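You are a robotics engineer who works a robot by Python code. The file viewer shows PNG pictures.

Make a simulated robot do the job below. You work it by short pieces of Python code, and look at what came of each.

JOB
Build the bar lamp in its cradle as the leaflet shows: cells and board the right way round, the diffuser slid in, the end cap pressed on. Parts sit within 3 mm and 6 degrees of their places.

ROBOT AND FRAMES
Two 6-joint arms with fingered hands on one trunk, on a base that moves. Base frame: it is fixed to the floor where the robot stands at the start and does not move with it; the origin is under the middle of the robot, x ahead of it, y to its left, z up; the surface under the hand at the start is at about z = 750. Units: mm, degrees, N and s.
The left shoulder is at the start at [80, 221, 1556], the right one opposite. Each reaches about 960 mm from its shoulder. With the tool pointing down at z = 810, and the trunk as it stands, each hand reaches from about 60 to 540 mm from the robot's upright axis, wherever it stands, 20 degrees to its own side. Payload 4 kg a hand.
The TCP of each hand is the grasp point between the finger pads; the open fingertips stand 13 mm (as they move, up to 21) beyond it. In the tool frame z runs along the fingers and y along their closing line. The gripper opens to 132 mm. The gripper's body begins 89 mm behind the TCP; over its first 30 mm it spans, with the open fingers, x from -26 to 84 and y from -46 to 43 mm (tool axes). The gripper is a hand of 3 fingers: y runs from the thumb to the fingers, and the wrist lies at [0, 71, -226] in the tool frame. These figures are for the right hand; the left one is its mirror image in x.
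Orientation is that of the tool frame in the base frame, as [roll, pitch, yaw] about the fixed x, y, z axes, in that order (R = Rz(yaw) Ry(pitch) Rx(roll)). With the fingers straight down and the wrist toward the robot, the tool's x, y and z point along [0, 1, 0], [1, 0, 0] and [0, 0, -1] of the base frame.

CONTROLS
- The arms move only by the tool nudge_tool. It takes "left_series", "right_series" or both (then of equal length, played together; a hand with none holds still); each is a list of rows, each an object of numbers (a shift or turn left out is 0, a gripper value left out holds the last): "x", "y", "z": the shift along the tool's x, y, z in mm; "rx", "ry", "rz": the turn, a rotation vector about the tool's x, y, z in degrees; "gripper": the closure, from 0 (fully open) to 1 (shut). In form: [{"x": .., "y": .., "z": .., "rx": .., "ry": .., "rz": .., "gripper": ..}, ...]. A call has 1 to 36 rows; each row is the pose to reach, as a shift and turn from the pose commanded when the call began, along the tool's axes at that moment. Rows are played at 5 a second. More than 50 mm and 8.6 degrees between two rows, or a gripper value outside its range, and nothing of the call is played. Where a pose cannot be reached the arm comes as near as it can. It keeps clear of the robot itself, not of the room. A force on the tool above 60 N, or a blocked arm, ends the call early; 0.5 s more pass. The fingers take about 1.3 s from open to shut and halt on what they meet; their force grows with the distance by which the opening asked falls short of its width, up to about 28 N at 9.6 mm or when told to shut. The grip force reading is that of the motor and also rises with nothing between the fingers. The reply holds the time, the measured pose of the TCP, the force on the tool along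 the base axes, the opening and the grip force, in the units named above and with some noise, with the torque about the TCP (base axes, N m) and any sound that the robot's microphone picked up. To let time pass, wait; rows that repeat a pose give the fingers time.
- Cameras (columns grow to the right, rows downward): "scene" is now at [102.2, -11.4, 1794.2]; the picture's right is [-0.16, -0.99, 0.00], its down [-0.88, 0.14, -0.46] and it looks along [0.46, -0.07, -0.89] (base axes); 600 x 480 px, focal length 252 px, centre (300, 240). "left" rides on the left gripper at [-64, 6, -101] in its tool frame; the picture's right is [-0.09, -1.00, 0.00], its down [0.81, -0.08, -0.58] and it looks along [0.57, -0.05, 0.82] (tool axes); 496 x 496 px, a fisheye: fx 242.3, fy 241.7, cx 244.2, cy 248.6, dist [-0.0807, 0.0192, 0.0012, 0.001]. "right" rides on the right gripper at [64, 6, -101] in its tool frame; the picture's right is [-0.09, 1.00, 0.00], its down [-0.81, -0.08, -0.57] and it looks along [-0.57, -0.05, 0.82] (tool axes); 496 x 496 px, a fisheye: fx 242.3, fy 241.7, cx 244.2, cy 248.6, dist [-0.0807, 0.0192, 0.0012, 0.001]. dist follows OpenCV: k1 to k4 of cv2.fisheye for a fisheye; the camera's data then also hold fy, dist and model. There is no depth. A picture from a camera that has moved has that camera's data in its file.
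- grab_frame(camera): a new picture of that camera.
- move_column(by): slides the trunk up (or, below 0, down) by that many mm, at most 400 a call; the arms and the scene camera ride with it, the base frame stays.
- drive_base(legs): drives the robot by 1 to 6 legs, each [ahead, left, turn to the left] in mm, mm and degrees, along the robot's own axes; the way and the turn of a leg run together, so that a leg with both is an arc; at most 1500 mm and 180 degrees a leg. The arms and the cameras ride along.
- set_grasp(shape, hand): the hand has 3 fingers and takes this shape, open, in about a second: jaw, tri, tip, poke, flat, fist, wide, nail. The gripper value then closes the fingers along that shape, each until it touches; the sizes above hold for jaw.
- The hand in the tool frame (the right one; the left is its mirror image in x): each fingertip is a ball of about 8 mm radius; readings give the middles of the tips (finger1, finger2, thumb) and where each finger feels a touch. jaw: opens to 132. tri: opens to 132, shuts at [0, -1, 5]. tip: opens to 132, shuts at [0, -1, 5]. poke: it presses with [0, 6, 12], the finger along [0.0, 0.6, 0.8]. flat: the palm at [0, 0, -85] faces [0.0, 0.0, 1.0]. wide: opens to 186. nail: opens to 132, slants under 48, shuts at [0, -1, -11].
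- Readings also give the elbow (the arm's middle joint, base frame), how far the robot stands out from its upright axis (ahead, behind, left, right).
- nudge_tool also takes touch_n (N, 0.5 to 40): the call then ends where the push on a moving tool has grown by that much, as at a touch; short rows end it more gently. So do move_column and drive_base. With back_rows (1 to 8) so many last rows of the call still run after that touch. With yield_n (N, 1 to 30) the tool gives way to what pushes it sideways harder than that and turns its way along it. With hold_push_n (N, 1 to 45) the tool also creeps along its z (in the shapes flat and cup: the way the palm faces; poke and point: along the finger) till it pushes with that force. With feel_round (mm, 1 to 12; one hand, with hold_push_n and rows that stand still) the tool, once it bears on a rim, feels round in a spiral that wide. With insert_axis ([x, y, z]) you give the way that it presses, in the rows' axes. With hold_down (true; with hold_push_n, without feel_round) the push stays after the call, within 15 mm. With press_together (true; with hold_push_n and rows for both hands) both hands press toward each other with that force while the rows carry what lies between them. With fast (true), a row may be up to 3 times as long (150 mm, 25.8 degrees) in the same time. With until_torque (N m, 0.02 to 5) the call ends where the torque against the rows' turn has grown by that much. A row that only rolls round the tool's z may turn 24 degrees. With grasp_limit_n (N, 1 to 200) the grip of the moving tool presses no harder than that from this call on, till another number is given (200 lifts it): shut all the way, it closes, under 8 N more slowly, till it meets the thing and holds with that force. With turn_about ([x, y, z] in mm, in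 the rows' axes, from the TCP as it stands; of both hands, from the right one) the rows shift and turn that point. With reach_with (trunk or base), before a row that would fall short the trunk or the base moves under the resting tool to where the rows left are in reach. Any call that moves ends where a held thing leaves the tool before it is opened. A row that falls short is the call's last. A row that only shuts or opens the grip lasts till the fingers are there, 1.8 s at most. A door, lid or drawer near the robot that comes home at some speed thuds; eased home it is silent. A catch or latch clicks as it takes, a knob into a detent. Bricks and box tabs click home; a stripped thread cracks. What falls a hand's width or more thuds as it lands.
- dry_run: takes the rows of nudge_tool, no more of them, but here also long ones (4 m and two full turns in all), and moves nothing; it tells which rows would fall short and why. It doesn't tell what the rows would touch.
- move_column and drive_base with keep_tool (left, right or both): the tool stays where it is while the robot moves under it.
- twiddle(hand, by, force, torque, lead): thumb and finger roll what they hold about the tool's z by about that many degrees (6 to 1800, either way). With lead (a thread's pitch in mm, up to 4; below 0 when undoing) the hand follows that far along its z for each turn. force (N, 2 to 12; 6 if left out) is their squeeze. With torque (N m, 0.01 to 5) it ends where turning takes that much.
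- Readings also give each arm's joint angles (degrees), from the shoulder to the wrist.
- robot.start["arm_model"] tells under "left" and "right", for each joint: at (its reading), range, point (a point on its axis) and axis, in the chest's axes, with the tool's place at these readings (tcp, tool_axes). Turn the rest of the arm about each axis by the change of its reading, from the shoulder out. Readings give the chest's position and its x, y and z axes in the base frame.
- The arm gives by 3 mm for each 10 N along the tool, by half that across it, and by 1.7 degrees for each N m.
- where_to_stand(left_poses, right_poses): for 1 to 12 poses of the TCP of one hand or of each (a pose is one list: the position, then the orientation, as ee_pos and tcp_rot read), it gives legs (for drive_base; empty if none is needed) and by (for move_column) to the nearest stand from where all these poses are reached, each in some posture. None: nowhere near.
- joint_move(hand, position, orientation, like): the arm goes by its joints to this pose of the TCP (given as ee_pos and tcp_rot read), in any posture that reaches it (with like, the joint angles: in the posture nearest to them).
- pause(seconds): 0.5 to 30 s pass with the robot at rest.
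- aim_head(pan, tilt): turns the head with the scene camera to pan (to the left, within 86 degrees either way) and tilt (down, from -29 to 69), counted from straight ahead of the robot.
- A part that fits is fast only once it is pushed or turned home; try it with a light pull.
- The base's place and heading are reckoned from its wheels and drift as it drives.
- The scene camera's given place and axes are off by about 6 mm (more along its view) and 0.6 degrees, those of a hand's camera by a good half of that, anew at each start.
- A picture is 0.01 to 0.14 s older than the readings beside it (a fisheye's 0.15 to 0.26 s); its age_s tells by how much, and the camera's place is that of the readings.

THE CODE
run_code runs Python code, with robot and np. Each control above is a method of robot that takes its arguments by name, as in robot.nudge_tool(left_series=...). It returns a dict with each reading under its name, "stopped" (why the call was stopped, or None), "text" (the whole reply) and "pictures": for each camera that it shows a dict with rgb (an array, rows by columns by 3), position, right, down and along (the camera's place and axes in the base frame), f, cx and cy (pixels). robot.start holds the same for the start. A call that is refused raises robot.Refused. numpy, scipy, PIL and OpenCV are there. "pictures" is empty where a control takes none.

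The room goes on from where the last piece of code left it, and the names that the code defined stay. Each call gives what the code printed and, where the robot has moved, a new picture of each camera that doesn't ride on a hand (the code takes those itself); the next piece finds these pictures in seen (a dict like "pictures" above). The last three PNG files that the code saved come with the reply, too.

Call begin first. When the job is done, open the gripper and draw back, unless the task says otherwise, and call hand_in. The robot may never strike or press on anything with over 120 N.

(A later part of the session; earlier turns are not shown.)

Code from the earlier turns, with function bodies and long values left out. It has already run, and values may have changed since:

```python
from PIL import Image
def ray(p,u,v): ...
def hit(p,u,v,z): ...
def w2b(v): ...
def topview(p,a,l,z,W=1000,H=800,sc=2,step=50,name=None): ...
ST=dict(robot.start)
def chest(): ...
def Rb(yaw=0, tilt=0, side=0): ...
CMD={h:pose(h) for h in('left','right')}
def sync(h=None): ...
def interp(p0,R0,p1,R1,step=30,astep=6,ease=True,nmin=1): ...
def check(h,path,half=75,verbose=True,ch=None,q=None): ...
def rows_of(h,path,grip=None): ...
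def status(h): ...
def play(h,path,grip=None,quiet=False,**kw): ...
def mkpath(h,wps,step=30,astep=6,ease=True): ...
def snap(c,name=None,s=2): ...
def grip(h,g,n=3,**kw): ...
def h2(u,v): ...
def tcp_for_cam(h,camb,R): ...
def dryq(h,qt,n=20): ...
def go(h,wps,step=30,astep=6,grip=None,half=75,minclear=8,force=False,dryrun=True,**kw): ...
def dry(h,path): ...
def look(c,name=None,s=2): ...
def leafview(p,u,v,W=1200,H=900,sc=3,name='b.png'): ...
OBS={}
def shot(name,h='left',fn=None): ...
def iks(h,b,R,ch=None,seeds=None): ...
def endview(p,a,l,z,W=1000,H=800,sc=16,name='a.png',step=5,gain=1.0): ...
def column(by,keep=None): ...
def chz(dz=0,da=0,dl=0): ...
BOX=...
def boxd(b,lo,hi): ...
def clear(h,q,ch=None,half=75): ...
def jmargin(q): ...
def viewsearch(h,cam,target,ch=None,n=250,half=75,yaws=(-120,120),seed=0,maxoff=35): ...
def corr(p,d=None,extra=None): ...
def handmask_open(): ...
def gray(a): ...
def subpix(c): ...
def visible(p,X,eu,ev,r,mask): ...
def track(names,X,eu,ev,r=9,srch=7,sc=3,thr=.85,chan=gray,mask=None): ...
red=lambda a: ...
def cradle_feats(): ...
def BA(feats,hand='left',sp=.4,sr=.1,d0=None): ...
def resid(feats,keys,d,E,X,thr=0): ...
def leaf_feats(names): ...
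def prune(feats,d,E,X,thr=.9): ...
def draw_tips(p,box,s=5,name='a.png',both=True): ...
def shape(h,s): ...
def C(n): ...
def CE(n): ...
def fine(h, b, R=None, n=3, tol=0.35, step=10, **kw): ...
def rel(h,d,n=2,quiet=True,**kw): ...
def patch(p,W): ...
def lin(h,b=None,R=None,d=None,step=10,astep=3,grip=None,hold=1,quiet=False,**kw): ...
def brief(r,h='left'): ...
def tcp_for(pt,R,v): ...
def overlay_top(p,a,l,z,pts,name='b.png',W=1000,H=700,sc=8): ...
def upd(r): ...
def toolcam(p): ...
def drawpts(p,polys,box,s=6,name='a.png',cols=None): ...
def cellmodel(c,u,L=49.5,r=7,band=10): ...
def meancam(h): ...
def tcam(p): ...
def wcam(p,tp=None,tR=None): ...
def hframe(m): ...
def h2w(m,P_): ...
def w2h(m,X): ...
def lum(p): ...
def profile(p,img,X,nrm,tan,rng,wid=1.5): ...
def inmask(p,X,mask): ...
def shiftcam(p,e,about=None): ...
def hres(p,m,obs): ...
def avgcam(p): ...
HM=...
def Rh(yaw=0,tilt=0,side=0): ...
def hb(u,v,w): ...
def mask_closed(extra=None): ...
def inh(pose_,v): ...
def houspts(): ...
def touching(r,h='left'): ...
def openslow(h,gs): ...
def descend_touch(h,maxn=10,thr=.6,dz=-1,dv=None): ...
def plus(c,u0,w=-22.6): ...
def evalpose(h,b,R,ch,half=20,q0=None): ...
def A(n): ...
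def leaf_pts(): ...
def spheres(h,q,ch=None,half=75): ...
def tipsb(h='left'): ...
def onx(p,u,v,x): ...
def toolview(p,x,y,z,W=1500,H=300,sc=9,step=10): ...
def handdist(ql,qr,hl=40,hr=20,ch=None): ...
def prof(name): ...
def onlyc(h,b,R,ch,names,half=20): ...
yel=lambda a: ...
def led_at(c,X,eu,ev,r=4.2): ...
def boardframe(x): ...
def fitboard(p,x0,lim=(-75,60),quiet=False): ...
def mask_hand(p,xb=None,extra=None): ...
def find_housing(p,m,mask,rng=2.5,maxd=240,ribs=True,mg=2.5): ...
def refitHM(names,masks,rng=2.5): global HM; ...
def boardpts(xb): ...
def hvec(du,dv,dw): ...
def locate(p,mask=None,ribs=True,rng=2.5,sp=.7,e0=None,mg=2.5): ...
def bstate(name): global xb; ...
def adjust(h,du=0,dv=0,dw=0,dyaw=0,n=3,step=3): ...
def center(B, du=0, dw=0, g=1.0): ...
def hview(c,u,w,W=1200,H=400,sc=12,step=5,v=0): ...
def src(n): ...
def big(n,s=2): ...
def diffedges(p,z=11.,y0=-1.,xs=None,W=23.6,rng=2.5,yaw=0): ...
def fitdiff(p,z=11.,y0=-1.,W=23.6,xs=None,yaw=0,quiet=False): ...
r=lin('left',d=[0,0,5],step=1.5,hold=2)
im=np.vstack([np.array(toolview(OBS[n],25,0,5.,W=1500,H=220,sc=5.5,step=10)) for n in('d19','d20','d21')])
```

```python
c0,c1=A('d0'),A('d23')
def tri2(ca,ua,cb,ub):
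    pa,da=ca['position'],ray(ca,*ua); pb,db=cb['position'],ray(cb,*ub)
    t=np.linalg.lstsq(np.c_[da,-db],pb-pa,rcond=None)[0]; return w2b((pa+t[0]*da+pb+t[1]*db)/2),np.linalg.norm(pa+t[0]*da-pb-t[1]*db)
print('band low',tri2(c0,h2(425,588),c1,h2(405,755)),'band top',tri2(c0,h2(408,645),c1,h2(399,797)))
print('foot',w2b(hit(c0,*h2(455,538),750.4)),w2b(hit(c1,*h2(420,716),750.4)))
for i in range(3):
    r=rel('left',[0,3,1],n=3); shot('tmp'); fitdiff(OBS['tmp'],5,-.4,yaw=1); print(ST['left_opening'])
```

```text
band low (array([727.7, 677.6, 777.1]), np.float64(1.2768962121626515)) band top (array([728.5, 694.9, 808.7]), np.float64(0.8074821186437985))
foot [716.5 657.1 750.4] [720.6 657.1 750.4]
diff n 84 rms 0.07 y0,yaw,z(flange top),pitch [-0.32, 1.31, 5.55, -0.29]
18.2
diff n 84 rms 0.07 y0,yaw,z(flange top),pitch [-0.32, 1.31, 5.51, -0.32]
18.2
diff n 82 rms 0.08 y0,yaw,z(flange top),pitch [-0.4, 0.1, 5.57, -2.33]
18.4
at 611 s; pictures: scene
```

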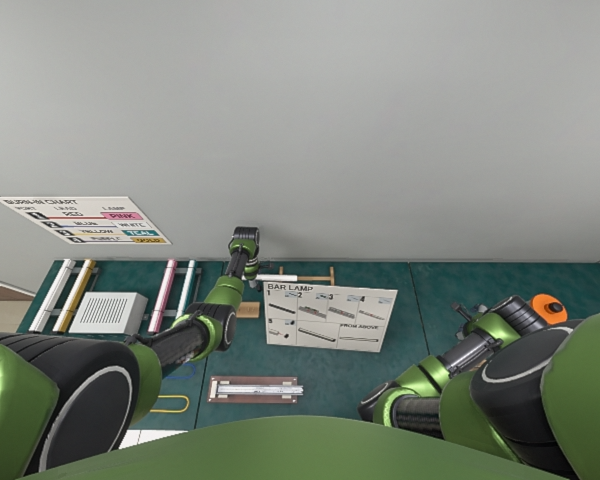

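```python
for i in range(8):
    upd(robot.pause(seconds=1.5)); shot('tmp'); x=fitdiff(OBS['tmp'],5,-.4,yaw=.6,quiet=True); print(ST['time_s'],x.round(2).tolist(),ST['left_opening'],ST['left_grip_force'],ST['left_fingertips'])
for i in range(6):
    r=play('left',[CMD['left']]*5,quiet=True); shot('tmp'); x=fitdiff(OBS['tmp'],5,-.4,yaw=.6,quiet=True); print(ST['time_s'],x.round(2).tolist(),ST['left_opening'],ST['left_grip_force'],ST['left_fingertips'])
```

```text
612.8 [-0.4, 0.1, 5.55, -2.33] 18.4 3.9 [[-12.4, 18.0, 6.2], [12.0, 17.0, 4.7], [-0.8, -18.8, 4.0]]
614.9 [-0.29, 0.67, 5.66, -2.09] 18.5 4.5 [[-12.4, 18.0, 6.2], [11.8, 17.7, 4.9], [-0.8, -18.8, 4.0]]
617.0 [-0.29, 0.67, 5.68, -2.05] 18.5 4.4 [[-12.4, 18.0, 6.2], [11.8, 17.7, 4.9], [-0.8, -18.8, 4.0]]
619.1 [-0.29, 0.67, 5.62, -2.08] 18.5 4.1 [[-12.4, 18.0, 6.2], [11.8, 17.7, 4.9], [-0.8, -18.8, 4.0]]
621.2 [-0.29, 0.67, 5.69, -2.07] 18.5 3.8 [[-12.4, 18.0, 6.2], [11.8, 17.7, 4.9], [-0.8, -18.8, 4.0]]
623.3 [-0.29, 0.67, 5.72, -2.07] 18.5 4.6 [[-12.4, 18.0, 6.2], [11.8, 17.7, 4.9], [-0.8, -18.8, 4.0]]
625.4 [-0.29, 0.67, 5.67, -2.07] 18.5 4.3 [[-12.4, 18.0, 6.2], [11.8, 17.7, 4.9], [-0.8, -18.8, 4.0]]
627.5 [-0.28, 0.68, 5.65, -2.09] 18.5 3.9 [[-12.4, 18.0, 6.2], [11.8, 17.7, 4.9], [-0.8, -18.8, 4.0]]
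629.2 [-0.29, 0.67, 5.67, -2.09] 18.5 4.2 [[-12.4, 18.0, 6.2], [11.8, 17.7, 4.9], [-0.8, -18.8, 4.0]]
630.9 [-0.29, 0.67, 5.69, -2.06] 18.5 3.9 [[-12.4, 18.0, 6.2], [11.8, 17.7, 4.9], [-0.8, -18.8, 4.0]]
632.6 [-0.28, 0.67, 5.69, -2.07] 18.5 4.6 [[-12.4, 18.0, 6.2], [11.8, 17.7, 4.9], [-0.8, -18.8, 4.0]]
634.3 [-0.29, 0.67, 5.69, -2.05] 18.5 4.7 [[-12.4, 18.0, 6.2], [11.8, 17.7, 4.9], [-0.8, -18.8, 4.0]]
636.0 [0.07, 1.46, 5.26, 0.67] 18.0 3.9 [[-12.4, 18.0, 6.2], [12.8, 18.6, 5.6], [-0.5, -17.3, 4.6]]
637.7 [-0.14, 0.62, 5.36, -0.72] 18.8 4.0 [[-12.4, 18.0, 6.2], [11.7, 18.2, 4.5], [-0.5, -17.3, 4.6]]
at 638 s; pictures: scene
```

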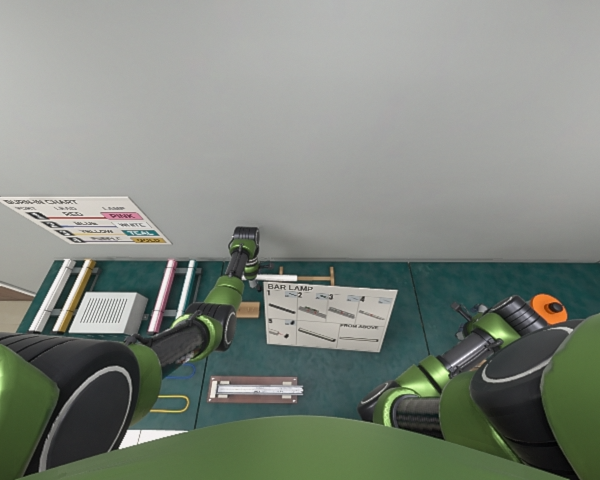

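```python
BOX.pop('diff',None); BOX['lamps']=([470,655,750],[800,1300,815]); IGN=[]
go('left',[([686,480,822],Rb(0,8)),([684,530,830],Rb(0,10))],step=14,half=14,minclear=8)
column(16)
c=w2b(chest()[0]); print(c)
for ba,bl in ((-72,206),(-72,120),(-72,50),(0,120),(0,50),(-120,120)):
    ch=chz(0,ba-c[0],bl-c[1]); out=[]
    for l in (-100,0,75,190,300):
        r=evalpose('left',[297,l,797],Rb(.9,2.5),ch,half=16)
        out.append((l,None) if r is None else (l,r[0].round().astype(int).tolist(),r[1],min(v[0] for k,v in r[2].items() if k!='obj')))
    print(ba,bl); [print('   ',o) for o in out]
```

```text
left ikerr 0.0 dq 2 q [  12.1   11.8    0.    65.    -6.7 -106.2  -13.1] {'wall': (21, 'wrist'), 'leaf': (68, 'fore'), 'table': (132, 'palm'), 'obj': (22, 'tip/cap')}
left at [685.1 530.  831.2] err [1.1 0.  1.2] [ 0.   0.1 -0.2] F [-0.6  0.   0.9] open 18.8 gf 3.8 q [  12.4   11.2    0.    66.4   -6.8 -106.9  -13.5] stop None
chest z 1554.5 None
left at [686.3 529.7 847.9] err [0. 0. 0.] [0. 0. 0.] F [ 0.5  1.1 -0.1] open 18.8 gf 3.2 q [  12.4   11.3    0.    66.2   -6.8 -106.8  -13.5] stop None
right at [ 499.9 -293.8 1004.2] err [0. 0. 0.] [0. 0. 0.] F [-0.8 -0.2  0.2] open 38.9 gf 0.0 q [  57.2  -14.3    0.   119.1   -1.4 -111.5  -11.9] stop None
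[ 215.3  208.1 1554.5]
-72 206
    (-100, None)
    (0, None)
    (75, None)
    (190, [-34, 15, 0, 50, 20, -97, 31], 18, 102)
    (300, [-20, 6, 0, 63, 13, -104, 20], 11, 107)
-72 120
    (-100, None)
    (0, None)
    (75, [-37, 19, 0, 45, 22, -94, 33], 21, 96)
    (190, [-24, 7, 0, 61, 15, -103, 23], 12, 102)
    (300, [-7, 2, 0, 67, 5, -107, 7], 8, 107)
-72 50
    (-100, None)
    (0, [-38, 20, 0, 43, 22, -94, 33], 21, 93)
    (75, [-30, 11, 0, 56, 18, -100, 28], 15, 96)
    (190, [-14, 3, 0, 66, 9, -106, 13], 9, 102)
    (300, [4, 2, 0, 67, -2, -107, -4], 8, 107)
0 120
    (-100, None)
    (0, [-51, 19, 0, 45, 28, -89, 44], 26, 93)
    (75, [-44, 8, 0, 60, 25, -96, 40], 19, 96)
    (190, [-29, -4, 0, 73, 18, -103, 28], 12, 102)
    (300, [-9, -9, 0, 79, 6, -107, 9], 8, 107)
0 50
    (-100, [-53, 25, 0, 35, 29, -85, 44], 23, 90)
    (0, [-44, 8, 0, 60, 25, -96, 41], 19, 93)
    (75, [-35, 0, 0, 69, 21, -101, 34], 14, 96)
    (190, [-17, -8, 0, 77, 11, -106, 16], 9, 102)
    (300, [5, -9, 0, 79, -3, -107, -5], 8, 107)
-120 120
    (-100, None)
    (0, None)
    (75, [-34, 32, 0, 22, 20, -87, 27], 10, 96)
    (190, [-21, 16, 0, 49, 13, -100, 20], 15, 102)
    (300, [-7, 11, 0, 56, 4, -104, 6], 11, 107)
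at 642 s; pictures: scene
```

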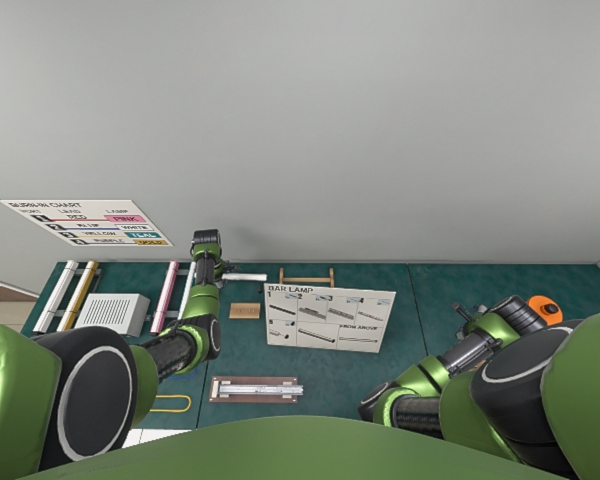

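```python
r=upd(robot.drive_base(legs=[[-270,0,0]])); sync(); print(r['stopped'],ST['robot x, y, heading'],w2b(chest()[0]))
status('left'); status('right')
shot('g0','left','a.png'); fitdiff(OBS['g0'],5,-.4,yaw=.6)
shot('gr0','right','b.png')
```

```text
None [76.1, 197.7, -35.8] [ -58.8  207.1 1553.9]
left at [410.7 528.4 847.5] err [0. 0. 0.] [0. 0. 0.] F [-0.2 -0.6 -0.5] open 18.9 gf 3.5 q [  12.4   11.2    0.    66.4   -6.8 -106.8  -13.5] stop None
right at [ 226.7 -294.8 1003.4] err [0. 0. 0.] [0. 0. 0.] F [-0.9  0.3 -0.4] open 38.9 gf 0.0 q [  57.3  -14.4    0.   119.2   -1.4 -111.5  -12. ] stop None
diff n 84 rms 0.08 y0,yaw,z(flange top),pitch [-0.06, 0.07, 5.32, -2.34]
at 646 s; pictures: scene, a.png, b.png
```

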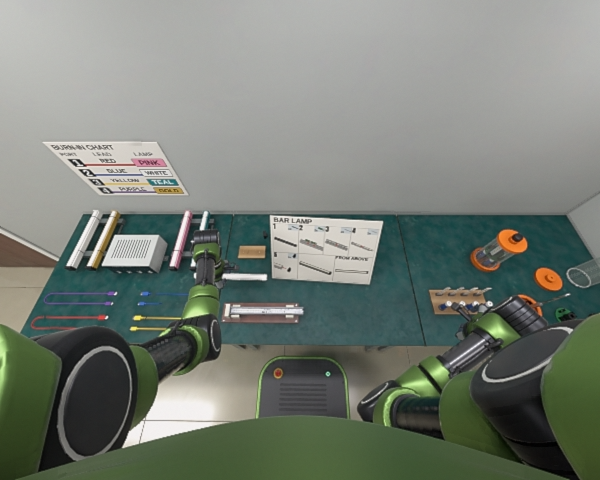

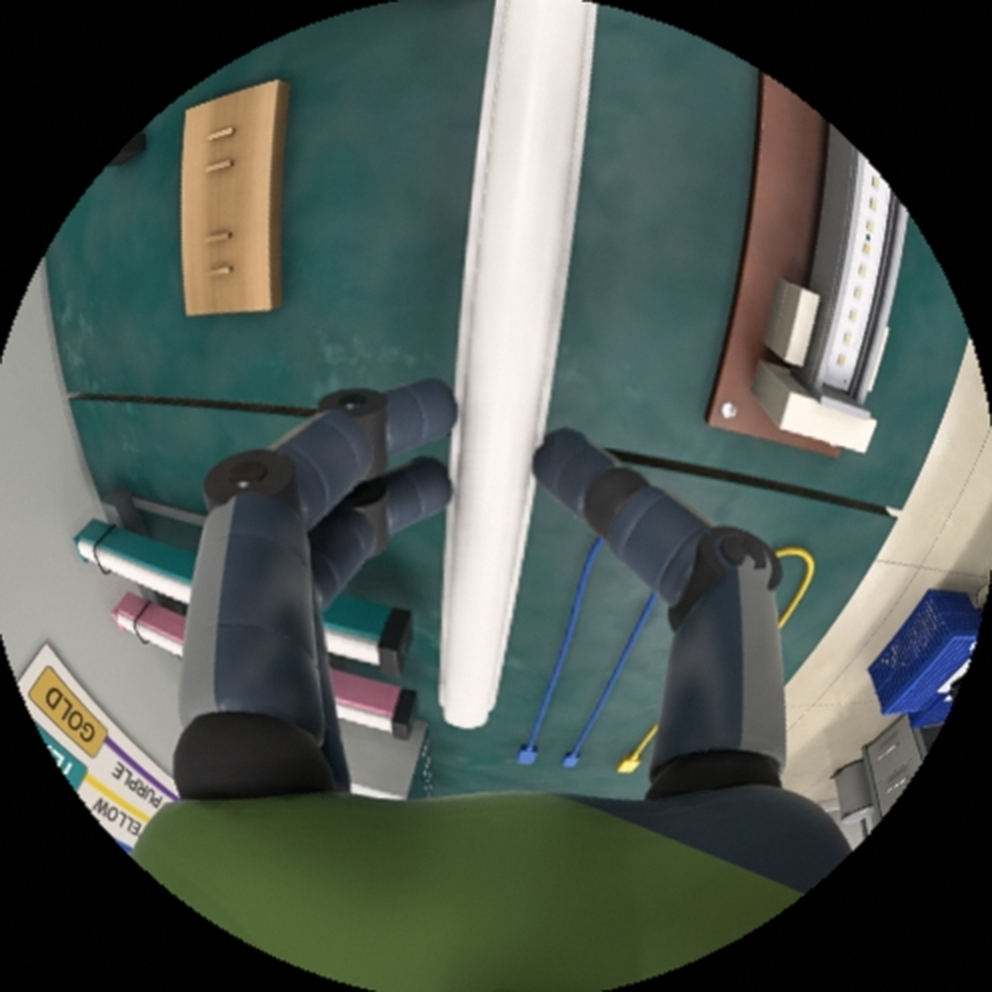

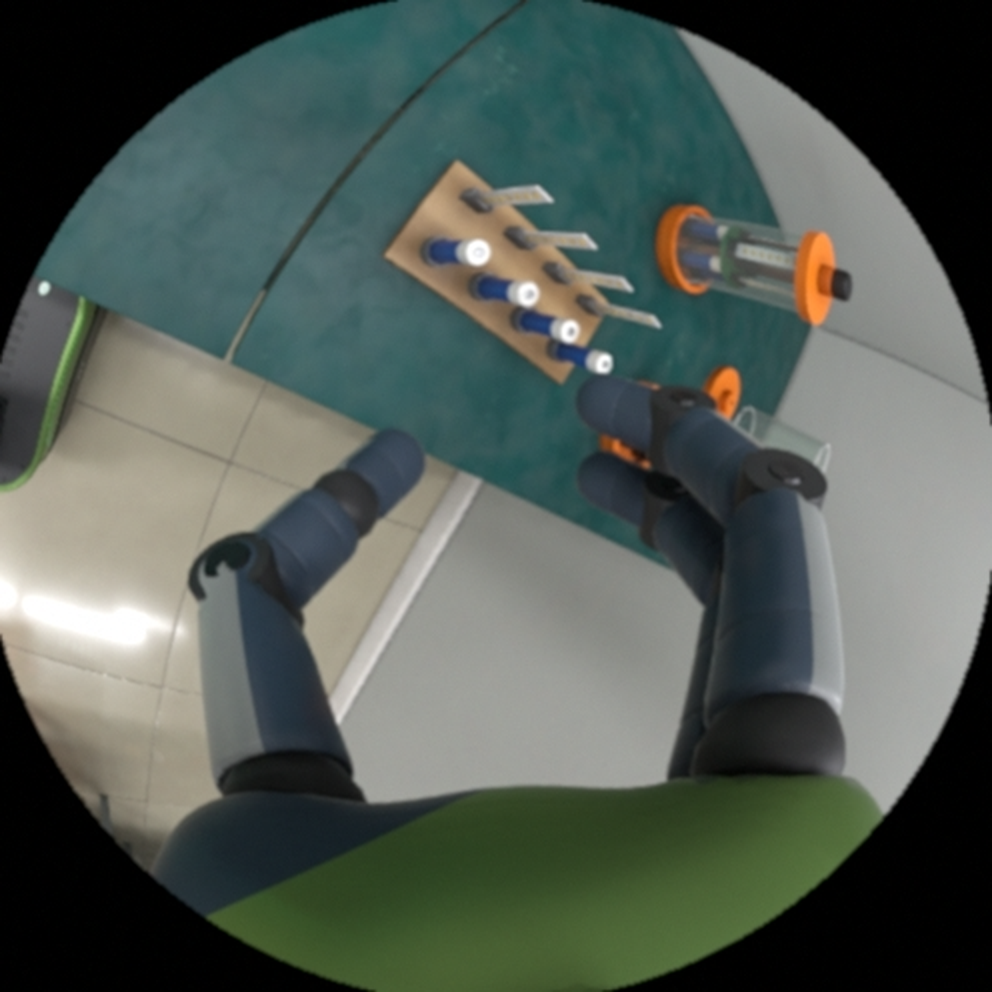

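```python
go('left',[([345,490,850],Rb(0,10))],step=14,half=14,minclear=8)
r=upd(robot.drive_base(legs=[[10,-165,0]])); sync(); print(r['stopped'],ST['robot x, y, heading'],w2b(chest()[0]))
status('left'); status('right')
shot('g1','left','a.png'); fitdiff(OBS['g1'],5,-.4,yaw=.6)
topview(A('g1'),300,290,793.8,W=1400,H=500,sc=5,step=10,name='b.png')
```

```text
left ikerr 0.0 dq 3 q [   8.6   -0.6    0.    80.9   -5.1 -110.    -9.9] {'wall': (322, 'wrist'), 'leaf': (164, 'cam'), 'table': (163, 'palm'), 'obj': (36, 'tip/blk2')}
left at [348.  490.3 849.6] err [ 3.   0.3 -0.4] [0.1 0.1 0. ] F [ 0.6  0.2 -0.5] open 18.9 gf 4.1 q [   8.8   -0.7    0.    81.3   -5.1 -110.2  -10.2] stop None
None [-12.9, 60.1, -36.3] [ -42.6   41.6 1554.2]
left at [359.6 323.8 850.3] err [0. 0. 0.] [0. 0. 0.] F [-0.3  0.3 -0.1] open 18.9 gf 3.8 q [   8.9   -0.8    0.    81.4   -5.1 -110.2  -10.2] stop None
right at [ 242.4 -460.  1004. ] err [0. 0. 0.] [0. 0. 0.] F [1.2 0.1 0.2] open 38.9 gf 0.0 q [  57.3  -14.3    0.   119.1   -1.5 -111.5  -11.9] stop None
diff n 84 rms 0.08 y0,yaw,z(flange top),pitch [-0.07, 0.03, 5.36, -2.26]
at 651 s; pictures: scene, a.png, b.png
```

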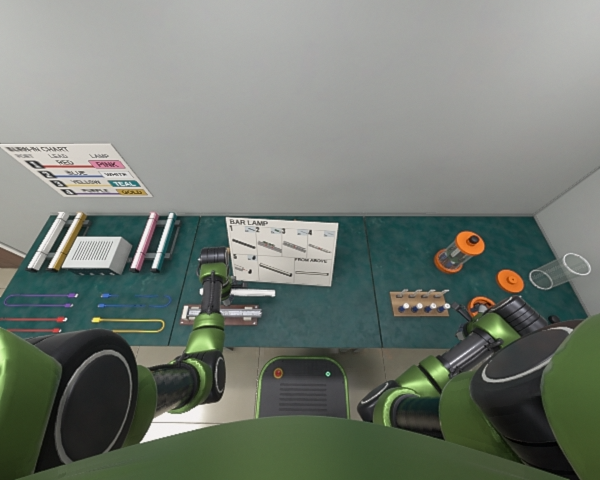

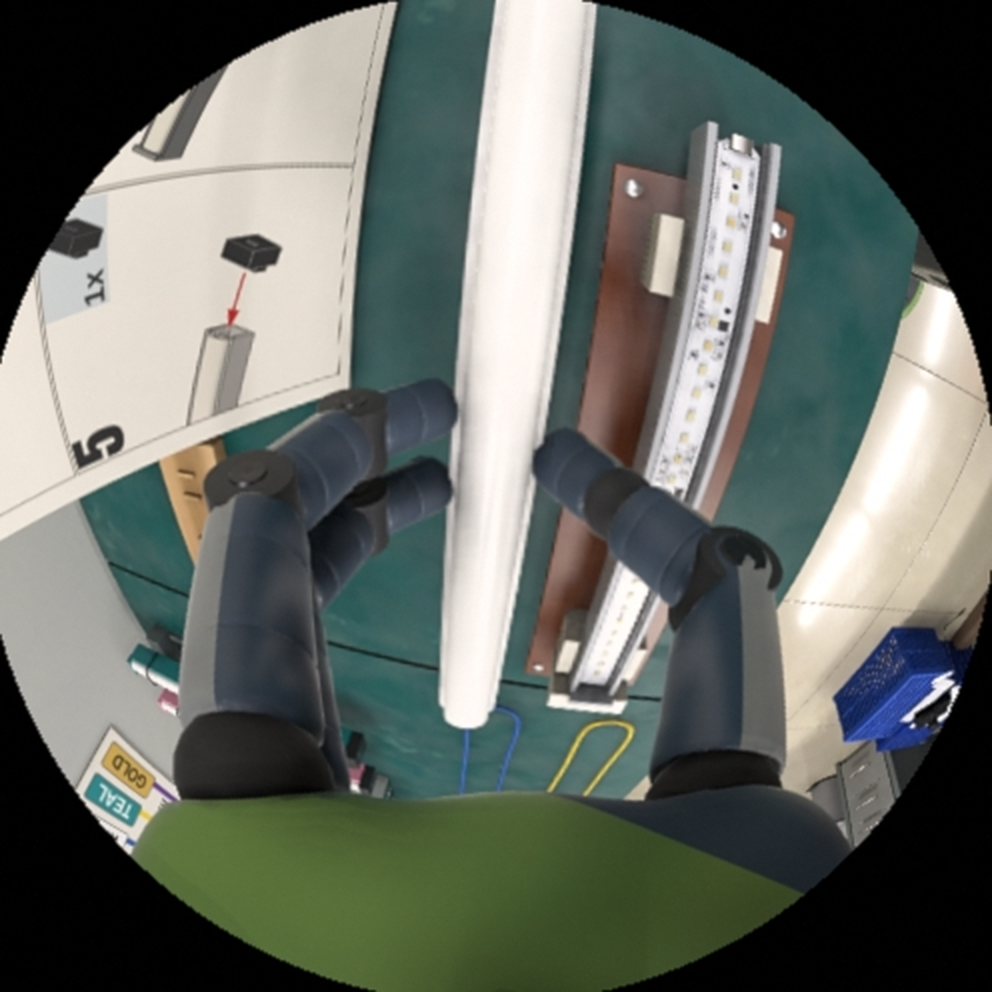

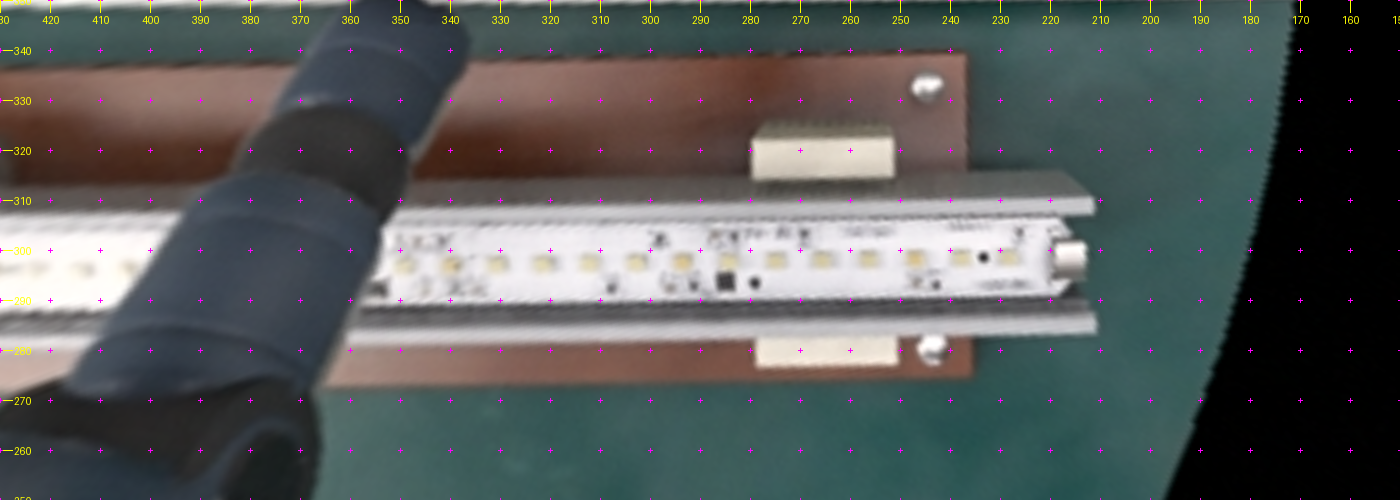

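```python
print(w2b(A('e1')['position']),w2b(A('e2')['position']))
big('e2').save('a.png')
endview(A('e2'),299,212,782,W=1000,H=900,sc=24,name='b.png',step=2)
endview(A('e1'),299,212,782,W=1000,H=900,sc=24,name='c.png',step=2)
```

```text
[307.1 124.1 825.1] [300.7 156.6 802.4]
at 651 s; pictures: a.png, b.png, c.png
```

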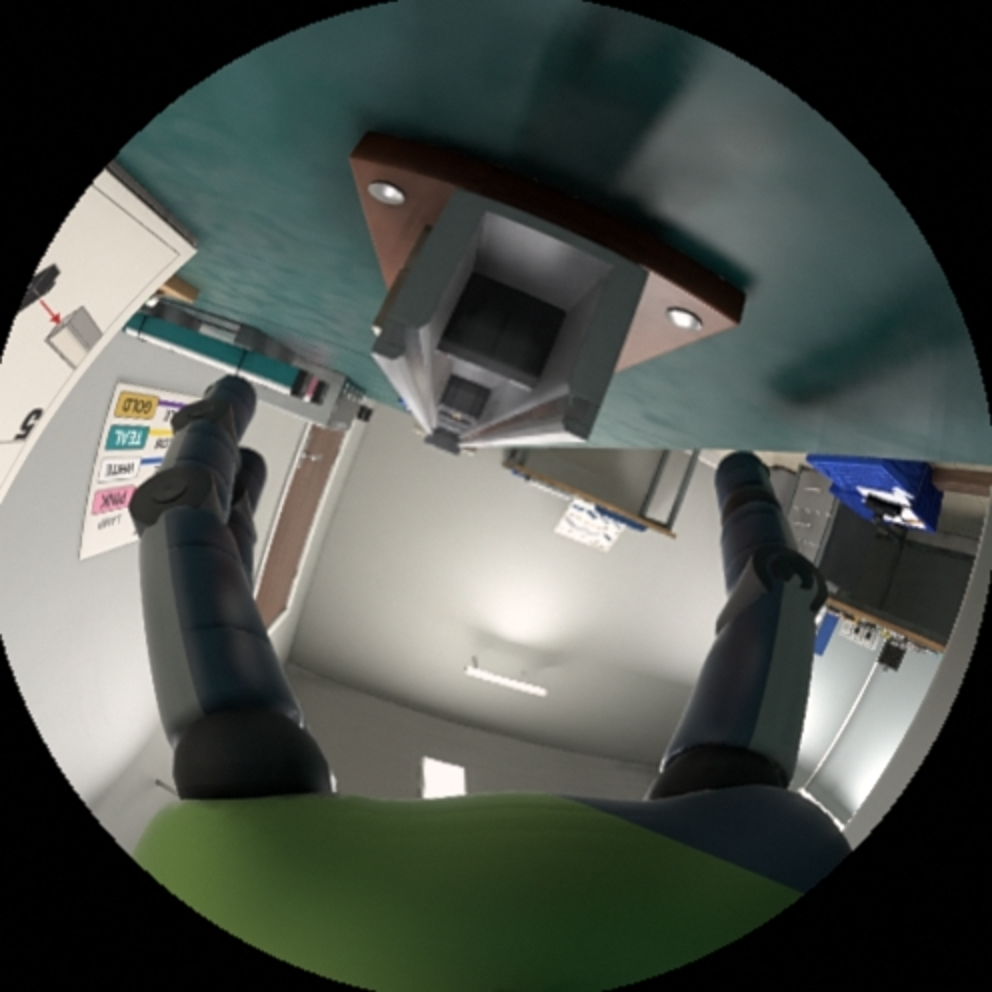

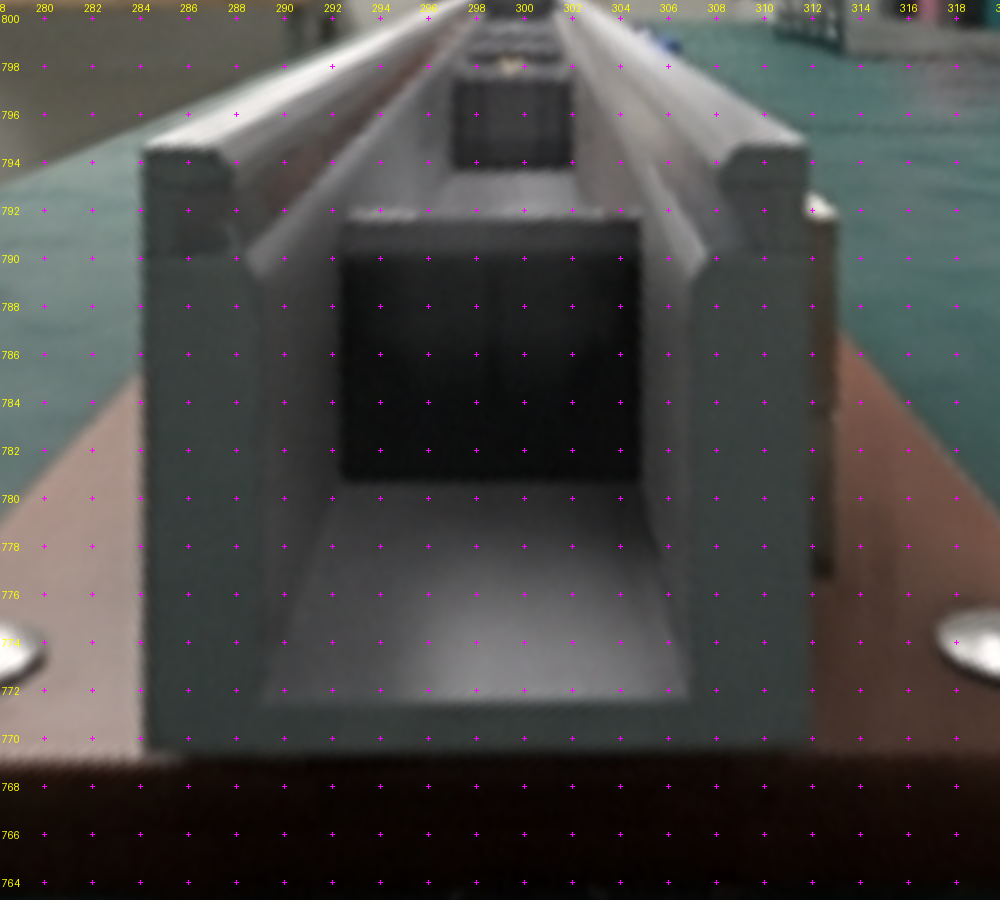

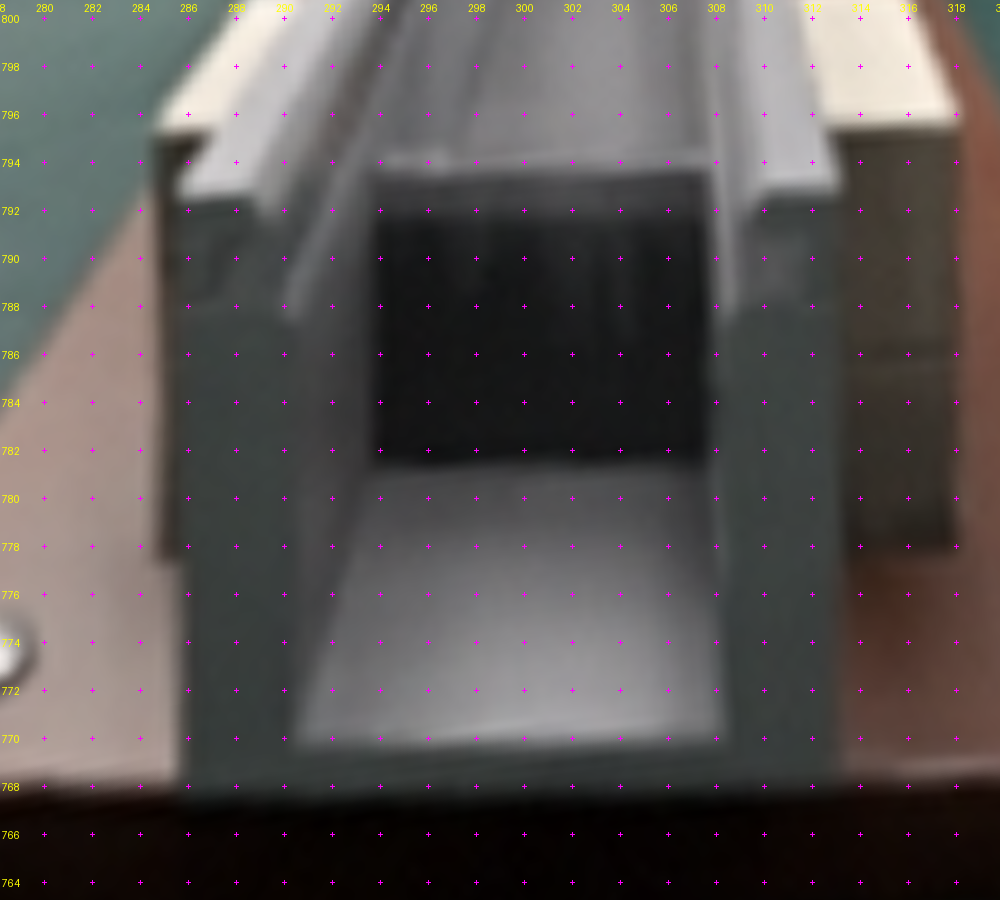

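```python
for k in('housing','cradle','blk','blk2'): print(k,BOX[k])
ql=[evalpose('left',[297,l,797],Rb(.9,2.5),chz(),half=16)[0] for l in(70,120,190)]
allr=[]
for cam in ([190,225,810],[200,240,830],[180,210,840],[210,200,815],[390,240,830]):
    print('cam',cam)
    res=viewsearch('right',cam,[297,208,792],n=120,half=22,yaws=(-60,170),maxoff=52)
    for r_ in res[:25]:
        allr.append((r_[0],cam,r_[1],r_[2],r_[3],[handdist(q,r_[3],16,22) for q in ql]))
print()
allr.sort(key=lambda r:-min(r[0],r[5][0][0]-5,r[5][1][0]-5))
for r_ in allr[:12]: print(round(r_[0]),*r_[1:])
```

```text
housing ([285, 205, 750], [312, 500, 793])
cradle ([260, 225, 750], [338, 535, 757])
blk ([277, 245, 750], [321, 280, 785])
blk2 ([275, 460, 750], [323, 515, 797])
cam [190, 225, 810]
0 [ 63.  52. -48.] [300. 181. 793.] [-77.2  26.1   0.   12.1 -41.2 -56.7  80.4] 0 0
-4 [ 77.  57. -49.] [308. 209. 796.] [-75.4  16.4   0.   28.4 -47.8 -51.4  70.9] -4 -2
-5 [ 89.  60. -63.] [309. 210. 810.] [-77.7  20.8   0.   16.9 -61.2 -50.3  87. ] -5 7
-7 [ 74.  68. -51.] [307. 203. 799.] [-76.7  18.5   0.   20.  -59.3 -44.4  92.9] -2 -7
-8 [ 95.  61. -55.] [309. 237. 802.] [-72.8  13.5   0.   30.7 -59.2 -40.1  69. ] -8 -1
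cam [200, 240, 830]
11 [ 63.  52. -48.] [310. 196. 813.] [-76.2  20.2   0.   28.7 -37.8 -64.5  72. ] 11 20
9 [ 47.  55. -45.] [298. 174. 810.] [-77.5  24.2   0.   20.9 -34.1 -63.7  86.1] 20 14
0 [ 37.  51. -30.] [296. 180. 791.] [-74.   17.9   0.   34.  -24.8 -62.9  72.9] 0 1
-1 [ 74.  68. -51.] [317. 218. 819.] [-75.6  14.6   0.   32.2 -53.1 -48.5  82.8] -1 13
-2 [ 77.  57. -49.] [318. 224. 816.] [-74.5  14.8   0.   36.  -44.8 -55.   64.9] -2 18
cam [180, 210, 840]
29 [ 63.  52. -48.] [290. 166. 823.] [-78.3   9.4   0.   47.6 -35.2 -71.9  68.2] 33 30
27 [ 91.  43. -66.] [299. 197. 848.] [-80.3  10.8   0.   44.1 -49.5 -73.7  59. ] 34 57
25 [ 71.  34. -56.] [292. 168. 833.] [-78.5  17.4   0.   37.2 -35.7 -84.3  57.1] 33 54
24 [ 47.  55. -45.] [278. 144. 820.] [-79.6  11.1   0.   44.6 -31.  -73.6  81.5] 46 24
20 [ 49.  69. -46.] [282. 148. 825.] [-82.   10.    0.   41.5 -41.5 -64.9  96. ] 52 20
cam [210, 200, 815]
21 [108.  37. -67.] [327. 221. 826.] [-73.9  13.3   0.   34.6 -62.6 -59.7  51. ] 21 38
18 [ 91.  43. -66.] [329. 187. 823.] [-75.3  16.3   0.   29.6 -54.4 -65.2  64. ] 29 32
15 [107.  38. -60.] [327. 227. 815.] [-71.8  12.    0.   38.4 -57.8 -56.2  42.2] 15 31
12 [ 89.  60. -63.] [329. 185. 815.] [-73.4  11.    0.   35.  -57.5 -52.   76.1] 27 12
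5 [ 63.  52. -48.] [320. 156. 798.] [-73.3  14.1   0.   34.9 -38.8 -63.2  69.9] 24 5
cam [390, 240, 830]

11 [200, 240, 830] [ 63.  52. -48.] [310. 196. 813.] [-76.2  20.2   0.   28.7 -37.8 -64.5  72. ] [(24, 'fore', 'fore'), (18, 'fing', 'palm'), (-16, 'palm', 'fing')]
9 [200, 240, 830] [ 47.  55. -45.] [298. 174. 810.] [-77.5  24.2   0.   20.9 -34.1 -63.7  86.1] [(19, 'fore', 'fore'), (17, 'tip', 'tip'), (-19, 'palm', 'fing')]
12 [180, 210, 840] [ 98.  17. -51.] [298. 225. 825.] [-77.6  19.4   0.   34.7 -47.2 -79.6  26.2] [(14, 'fore', 'fore'), (13, 'palm', 'palm'), (-14, 'palm', 'palm')]
9 [180, 210, 840] [ 98.  17. -65.] [299. 215. 853.] [-81.7  24.8   0.   21.2 -54.1 -83.6  45.4] [(28, 'fore', 'fore'), (13, 'palm', 'fing'), (0, 'palm', 'palm')]
27 [180, 210, 840] [ 91.  43. -66.] [299. 197. 848.] [-80.3  10.8   0.   44.1 -49.5 -73.7  59. ] [(41, 'palm', 'palm'), (8, 'fing', 'fing'), (-25, 'palm', 'fing')]
17 [180, 210, 840] [ 74.  68. -51.] [297. 188. 829.] [-77.8   4.8   0.   48.5 -48.5 -53.9  77.7] [(39, 'fing', 'palm'), (7, 'fing', 'palm'), (-36, 'palm', 'fing')]
29 [180, 210, 840] [ 63.  52. -48.] [290. 166. 823.] [-78.3   9.4   0.   47.6 -35.2 -71.9  68.2] [(44, 'fing', 'fing'), (6, 'fing', 'fing'), (-30, 'palm', 'fing')]
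6 [180, 210, 840] [ 50.  36. -29.] [279. 165. 790.] [-71.1  11.3   0.   49.1 -17.7 -76.5  46.3] [(9, 'fore', 'fore'), (6, 'fing', 'palm'), (-14, 'fing', 'fing')]
0 [200, 240, 830] [ 37.  51. -30.] [296. 180. 791.] [-74.   17.9   0.   34.  -24.8 -62.9  72.9] [(20, 'fore', 'fore'), (19, 'fing', 'palm'), (-20, 'fing', 'fing')]
9 [180, 210, 840] [ 86.  30. -47.] [298. 207. 818.] [-75.3  13.5   0.   44.8 -38.2 -76.6  33.7] [(19, 'fore', 'fore'), (5, 'palm', 'palm'), (-10, 'fing', 'palm')]
0 [190, 225, 810] [ 63.  52. -48.] [300. 181. 793.] [-77.2  26.1   0.   12.1 -41.2 -56.7  80.4] [(28, 'fore', 'fore'), (9, 'fing', 'palm'), (-19, 'fing', 'fing')]
-1 [200, 240, 830] [ 74.  68. -51.] [317. 218. 819.] [-75.6  14.6   0.   32.2 -53.1 -48.5  82.8] [(53, 'palm', 'palm'), (10, 'fing', 'palm'), (-20, 'fing', 'palm')]
at 651 s; pictures: none, as the robot has not moved
```

```python
HM=dict(HM,a=297.3,l=211.0)
for nm,b in (('g2',[335,270,832]),('g3',[330,190,828]),('g4',[325,110,822])):
    go('left',[(b,Rb(.9,5))],step=14,half=14,minclear=8); shot(nm); fitdiff(OBS[nm],5,-.4,yaw=.6)
big('g3').save('a.png'); big('g4').save('b.png')
im=np.vstack([np.array(hview(A(n),40,0,W=1400,H=260,sc=7,step=10)) for n in('g1','g2','g3','g4')]); Image.fromarray(im).save('c.png')
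```

```text
left ikerr 0.0 dq 2 q [   0.6   -1.     0.    77.6   -0.4 -111.8   -0.6] {'wall': (370, 'wrist'), 'leaf': (88, 'fing'), 'table': (149, 'palm'), 'obj': (23, 'tip/housing')}
left at [336.7 269.4 831.2] err [ 1.7 -0.6 -0.8] [-0.1 -0.3 -0.2] F [0.4 0.1 0.6] open 18.9 gf 4.2 q [   0.5   -1.4    0.    78.4   -0.4 -111.7   -0.9] stop None
diff n 84 rms 0.1 y0,yaw,z(flange top),pitch [-0.08, 0.01, 5.54, -2.4]
left ikerr 0.0 dq 2 q [ -12.3   -0.5    0.    76.3    7.5 -110.2   12.7] {'wall': (375, 'wrist'), 'leaf': (91, 'fing'), 'table': (145, 'palm'), 'obj': (19, 'tip/housing')}
left at [331.4 189.5 828. ] err [ 1.4 -0.5  0. ] [ 0.3 -0.1 -0. ] F [-0.5 -0.6  0.9] open 18.9 gf 4.1 q [ -12.6   -0.7    0.    76.7    7.5 -110.1   13.2] stop None
diff n 84 rms 0.08 y0,yaw,z(flange top),pitch [-0.06, -0.01, 5.62, -2.3]
left ikerr 0.0 dq 2 q [ -24.5    3.4    0.    70.8   14.4 -106.3   24.6] {'wall': (380, 'wrist'), 'leaf': (89, 'fing'), 'table': (139, 'palm'), 'obj': (24, 'tip/housing')}
left at [326.5 109.3 820.6] err [ 1.5 -0.7 -1.4] [ 0.3 -0.1 -0. ] F [-0.2  0.2 -0.8] open 18.9 gf 3.9 q [ -24.8    2.8    0.    71.6   14.3 -106.3   25. ] stop None
diff n 84 rms 0.1 y0,yaw,z(flange top),pitch [-0.08, 0.67, 5.48, -1.46]
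at 658 s; pictures: scene, a.png, b.png, c.png
```

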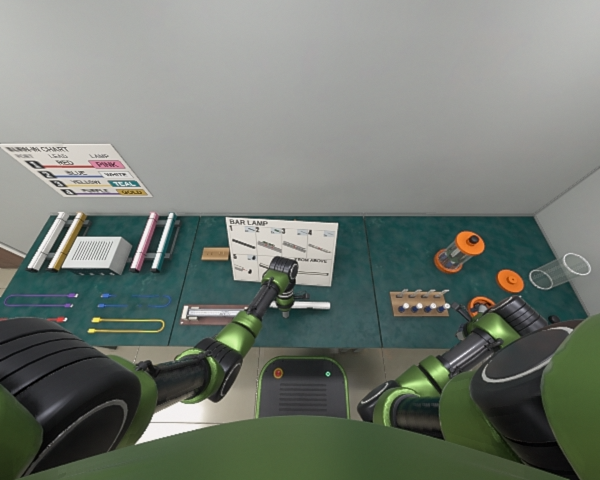

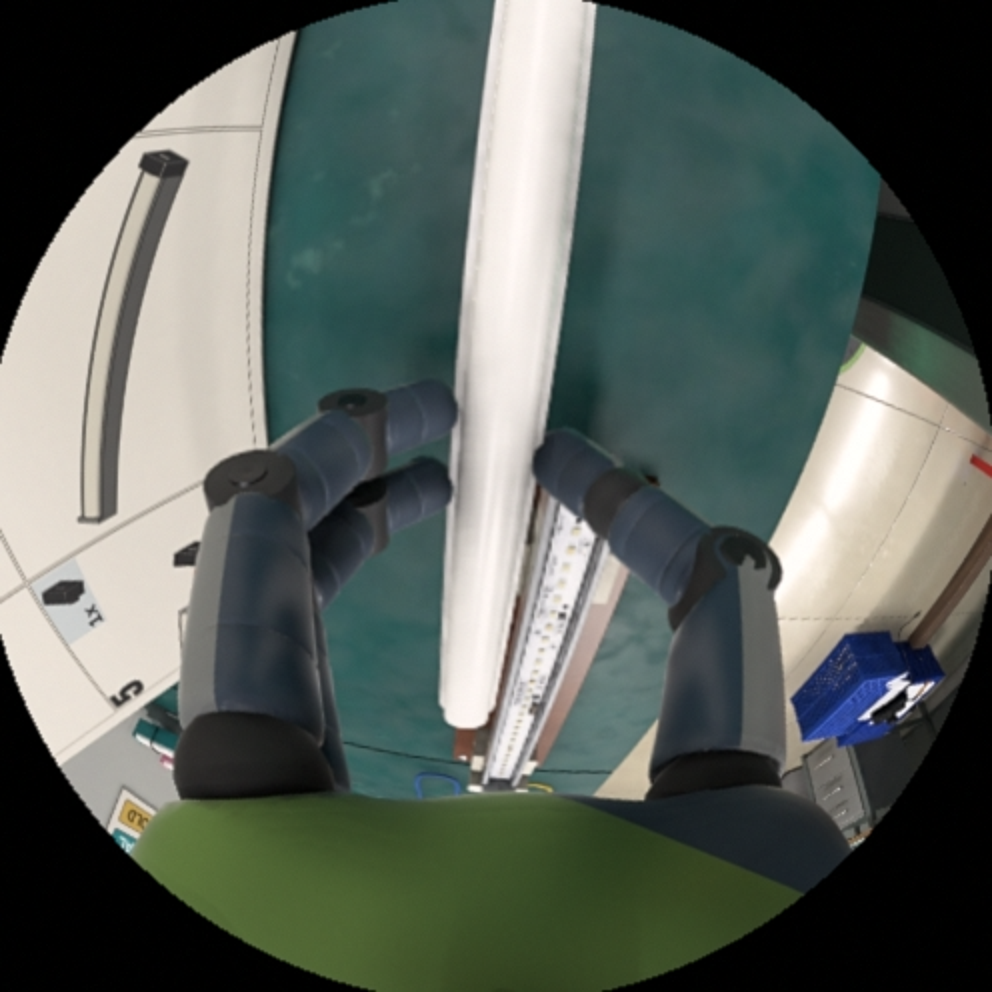

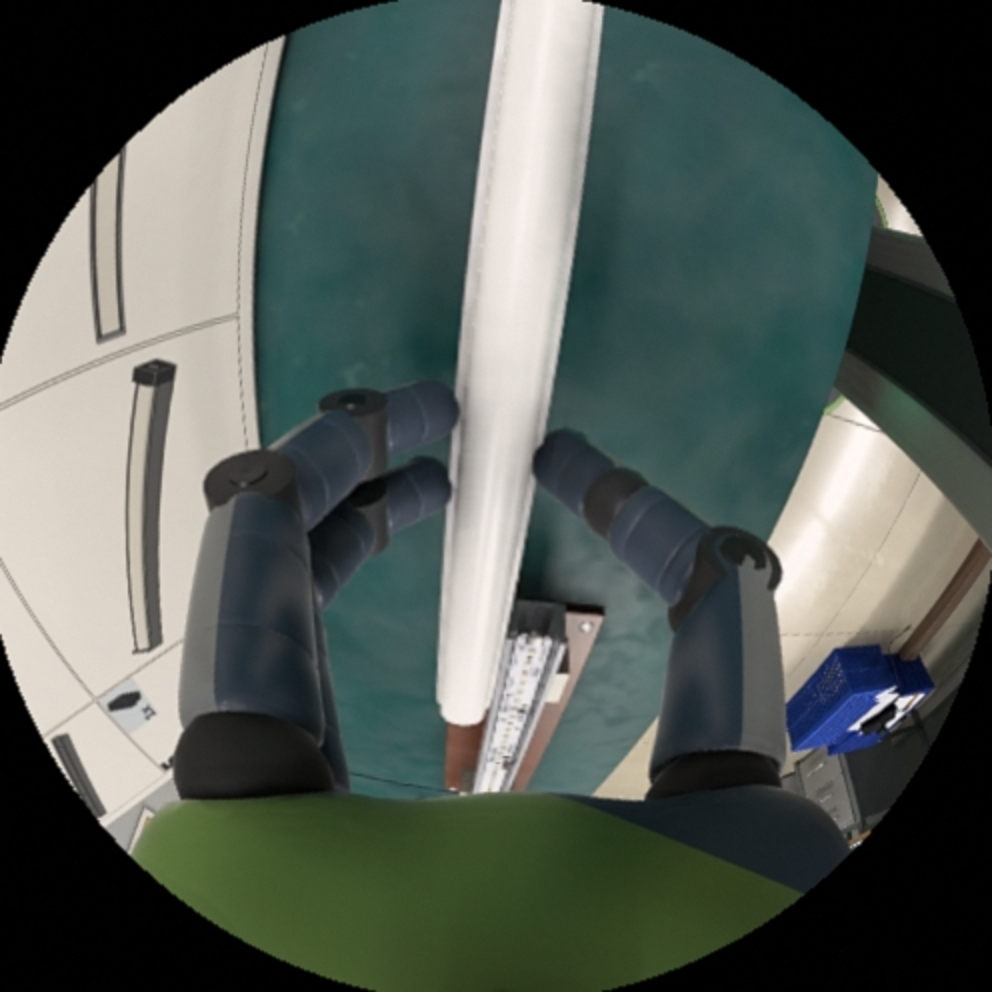

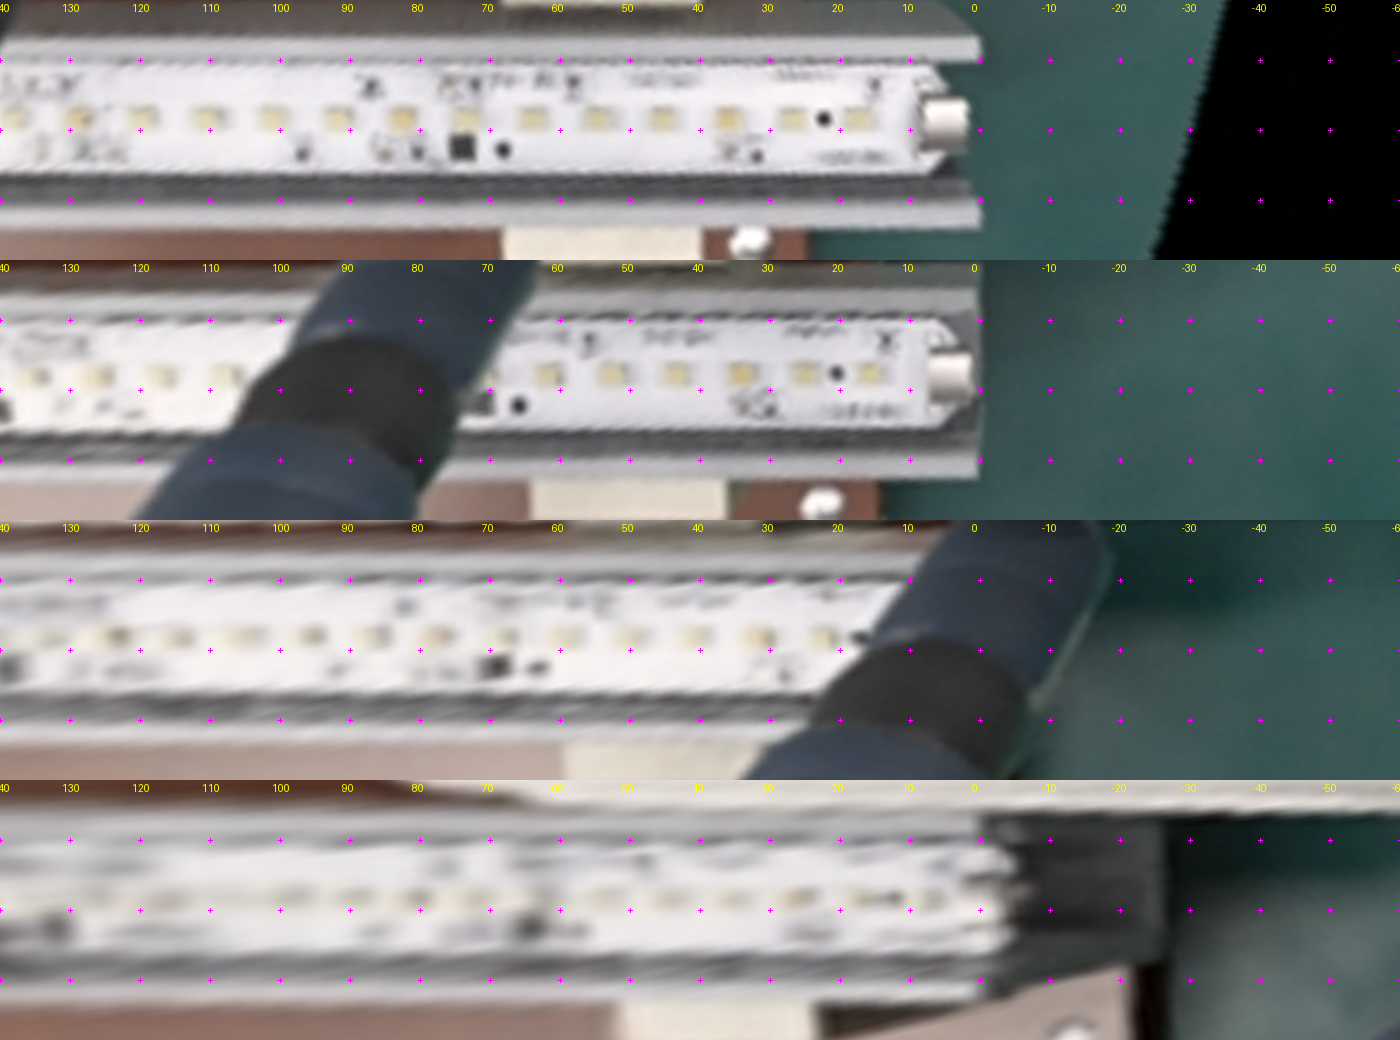

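```python
XT=121.9
def tipof(x):  # mid-flange centre of leading end, tool frame
    return np.array([XT,x[0]+np.radians(x[1])*XT,x[2]-.5+.85+np.radians(x[3]+.41)*XT])
Rins=Rh(-.6,2.3,-1.0)
x=fitdiff(OBS['g4'],5,-.4,yaw=.6); print(tipof(x), w2b(Rins@(tipof(x)-tipof(x)*[0,0,0]-np.array([0,x[0],x[2]+.35]))))
b=tcp_for(hb(-25,0,-3.0),Rins,tipof(x)); print(b)
go('left',[(b+[10,0,18],Rins),(b,Rins)],step=10,half=14,minclear=8)
shot('i0','left','a.png'); x=fitdiff(OBS['i0'],5,-.4,yaw=.6)
print('tip in housing',inh(OBS['i0']['tool'],tipof(x)))
hview(A('i0'),0,0,W=1400,H=500,sc=12,step=5).save('b.png')
```

```text
diff n 84 rms 0.1 y0,yaw,z(flange top),pitch [-0.08, 0.67, 5.48, -1.46]
[121.9   1.3   3.6] [  0.8 121.9   0.2]
[296.7  64.2 796.4]
left ikerr 0.0 dq 1 q [ -31.4    6.2    0.    62.1   19.4 -101.    28.5] {'wall': (385, 'wrist'), 'leaf': (90, 'fing'), 'table': (113, 'palm'), 'obj': (83, 'tip/housing')}
left at [298.1  62.4 795.2] err [ 1.4 -1.8 -1.2] [ 0.1 -0.1  0.1] F [-0.2 -0.  -0.2] open 18.9 gf 4.0 q [ -31.7    5.6    0.    63.1   19.4 -101.1   29. ] stop None
diff n 84 rms 0.07 y0,yaw,z(flange top),pitch [-0.08, 0.68, 5.51, -1.55]
tip in housing [-26.1   0.1  -2.9]
at 662 s; pictures: scene, a.png, b.png
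```

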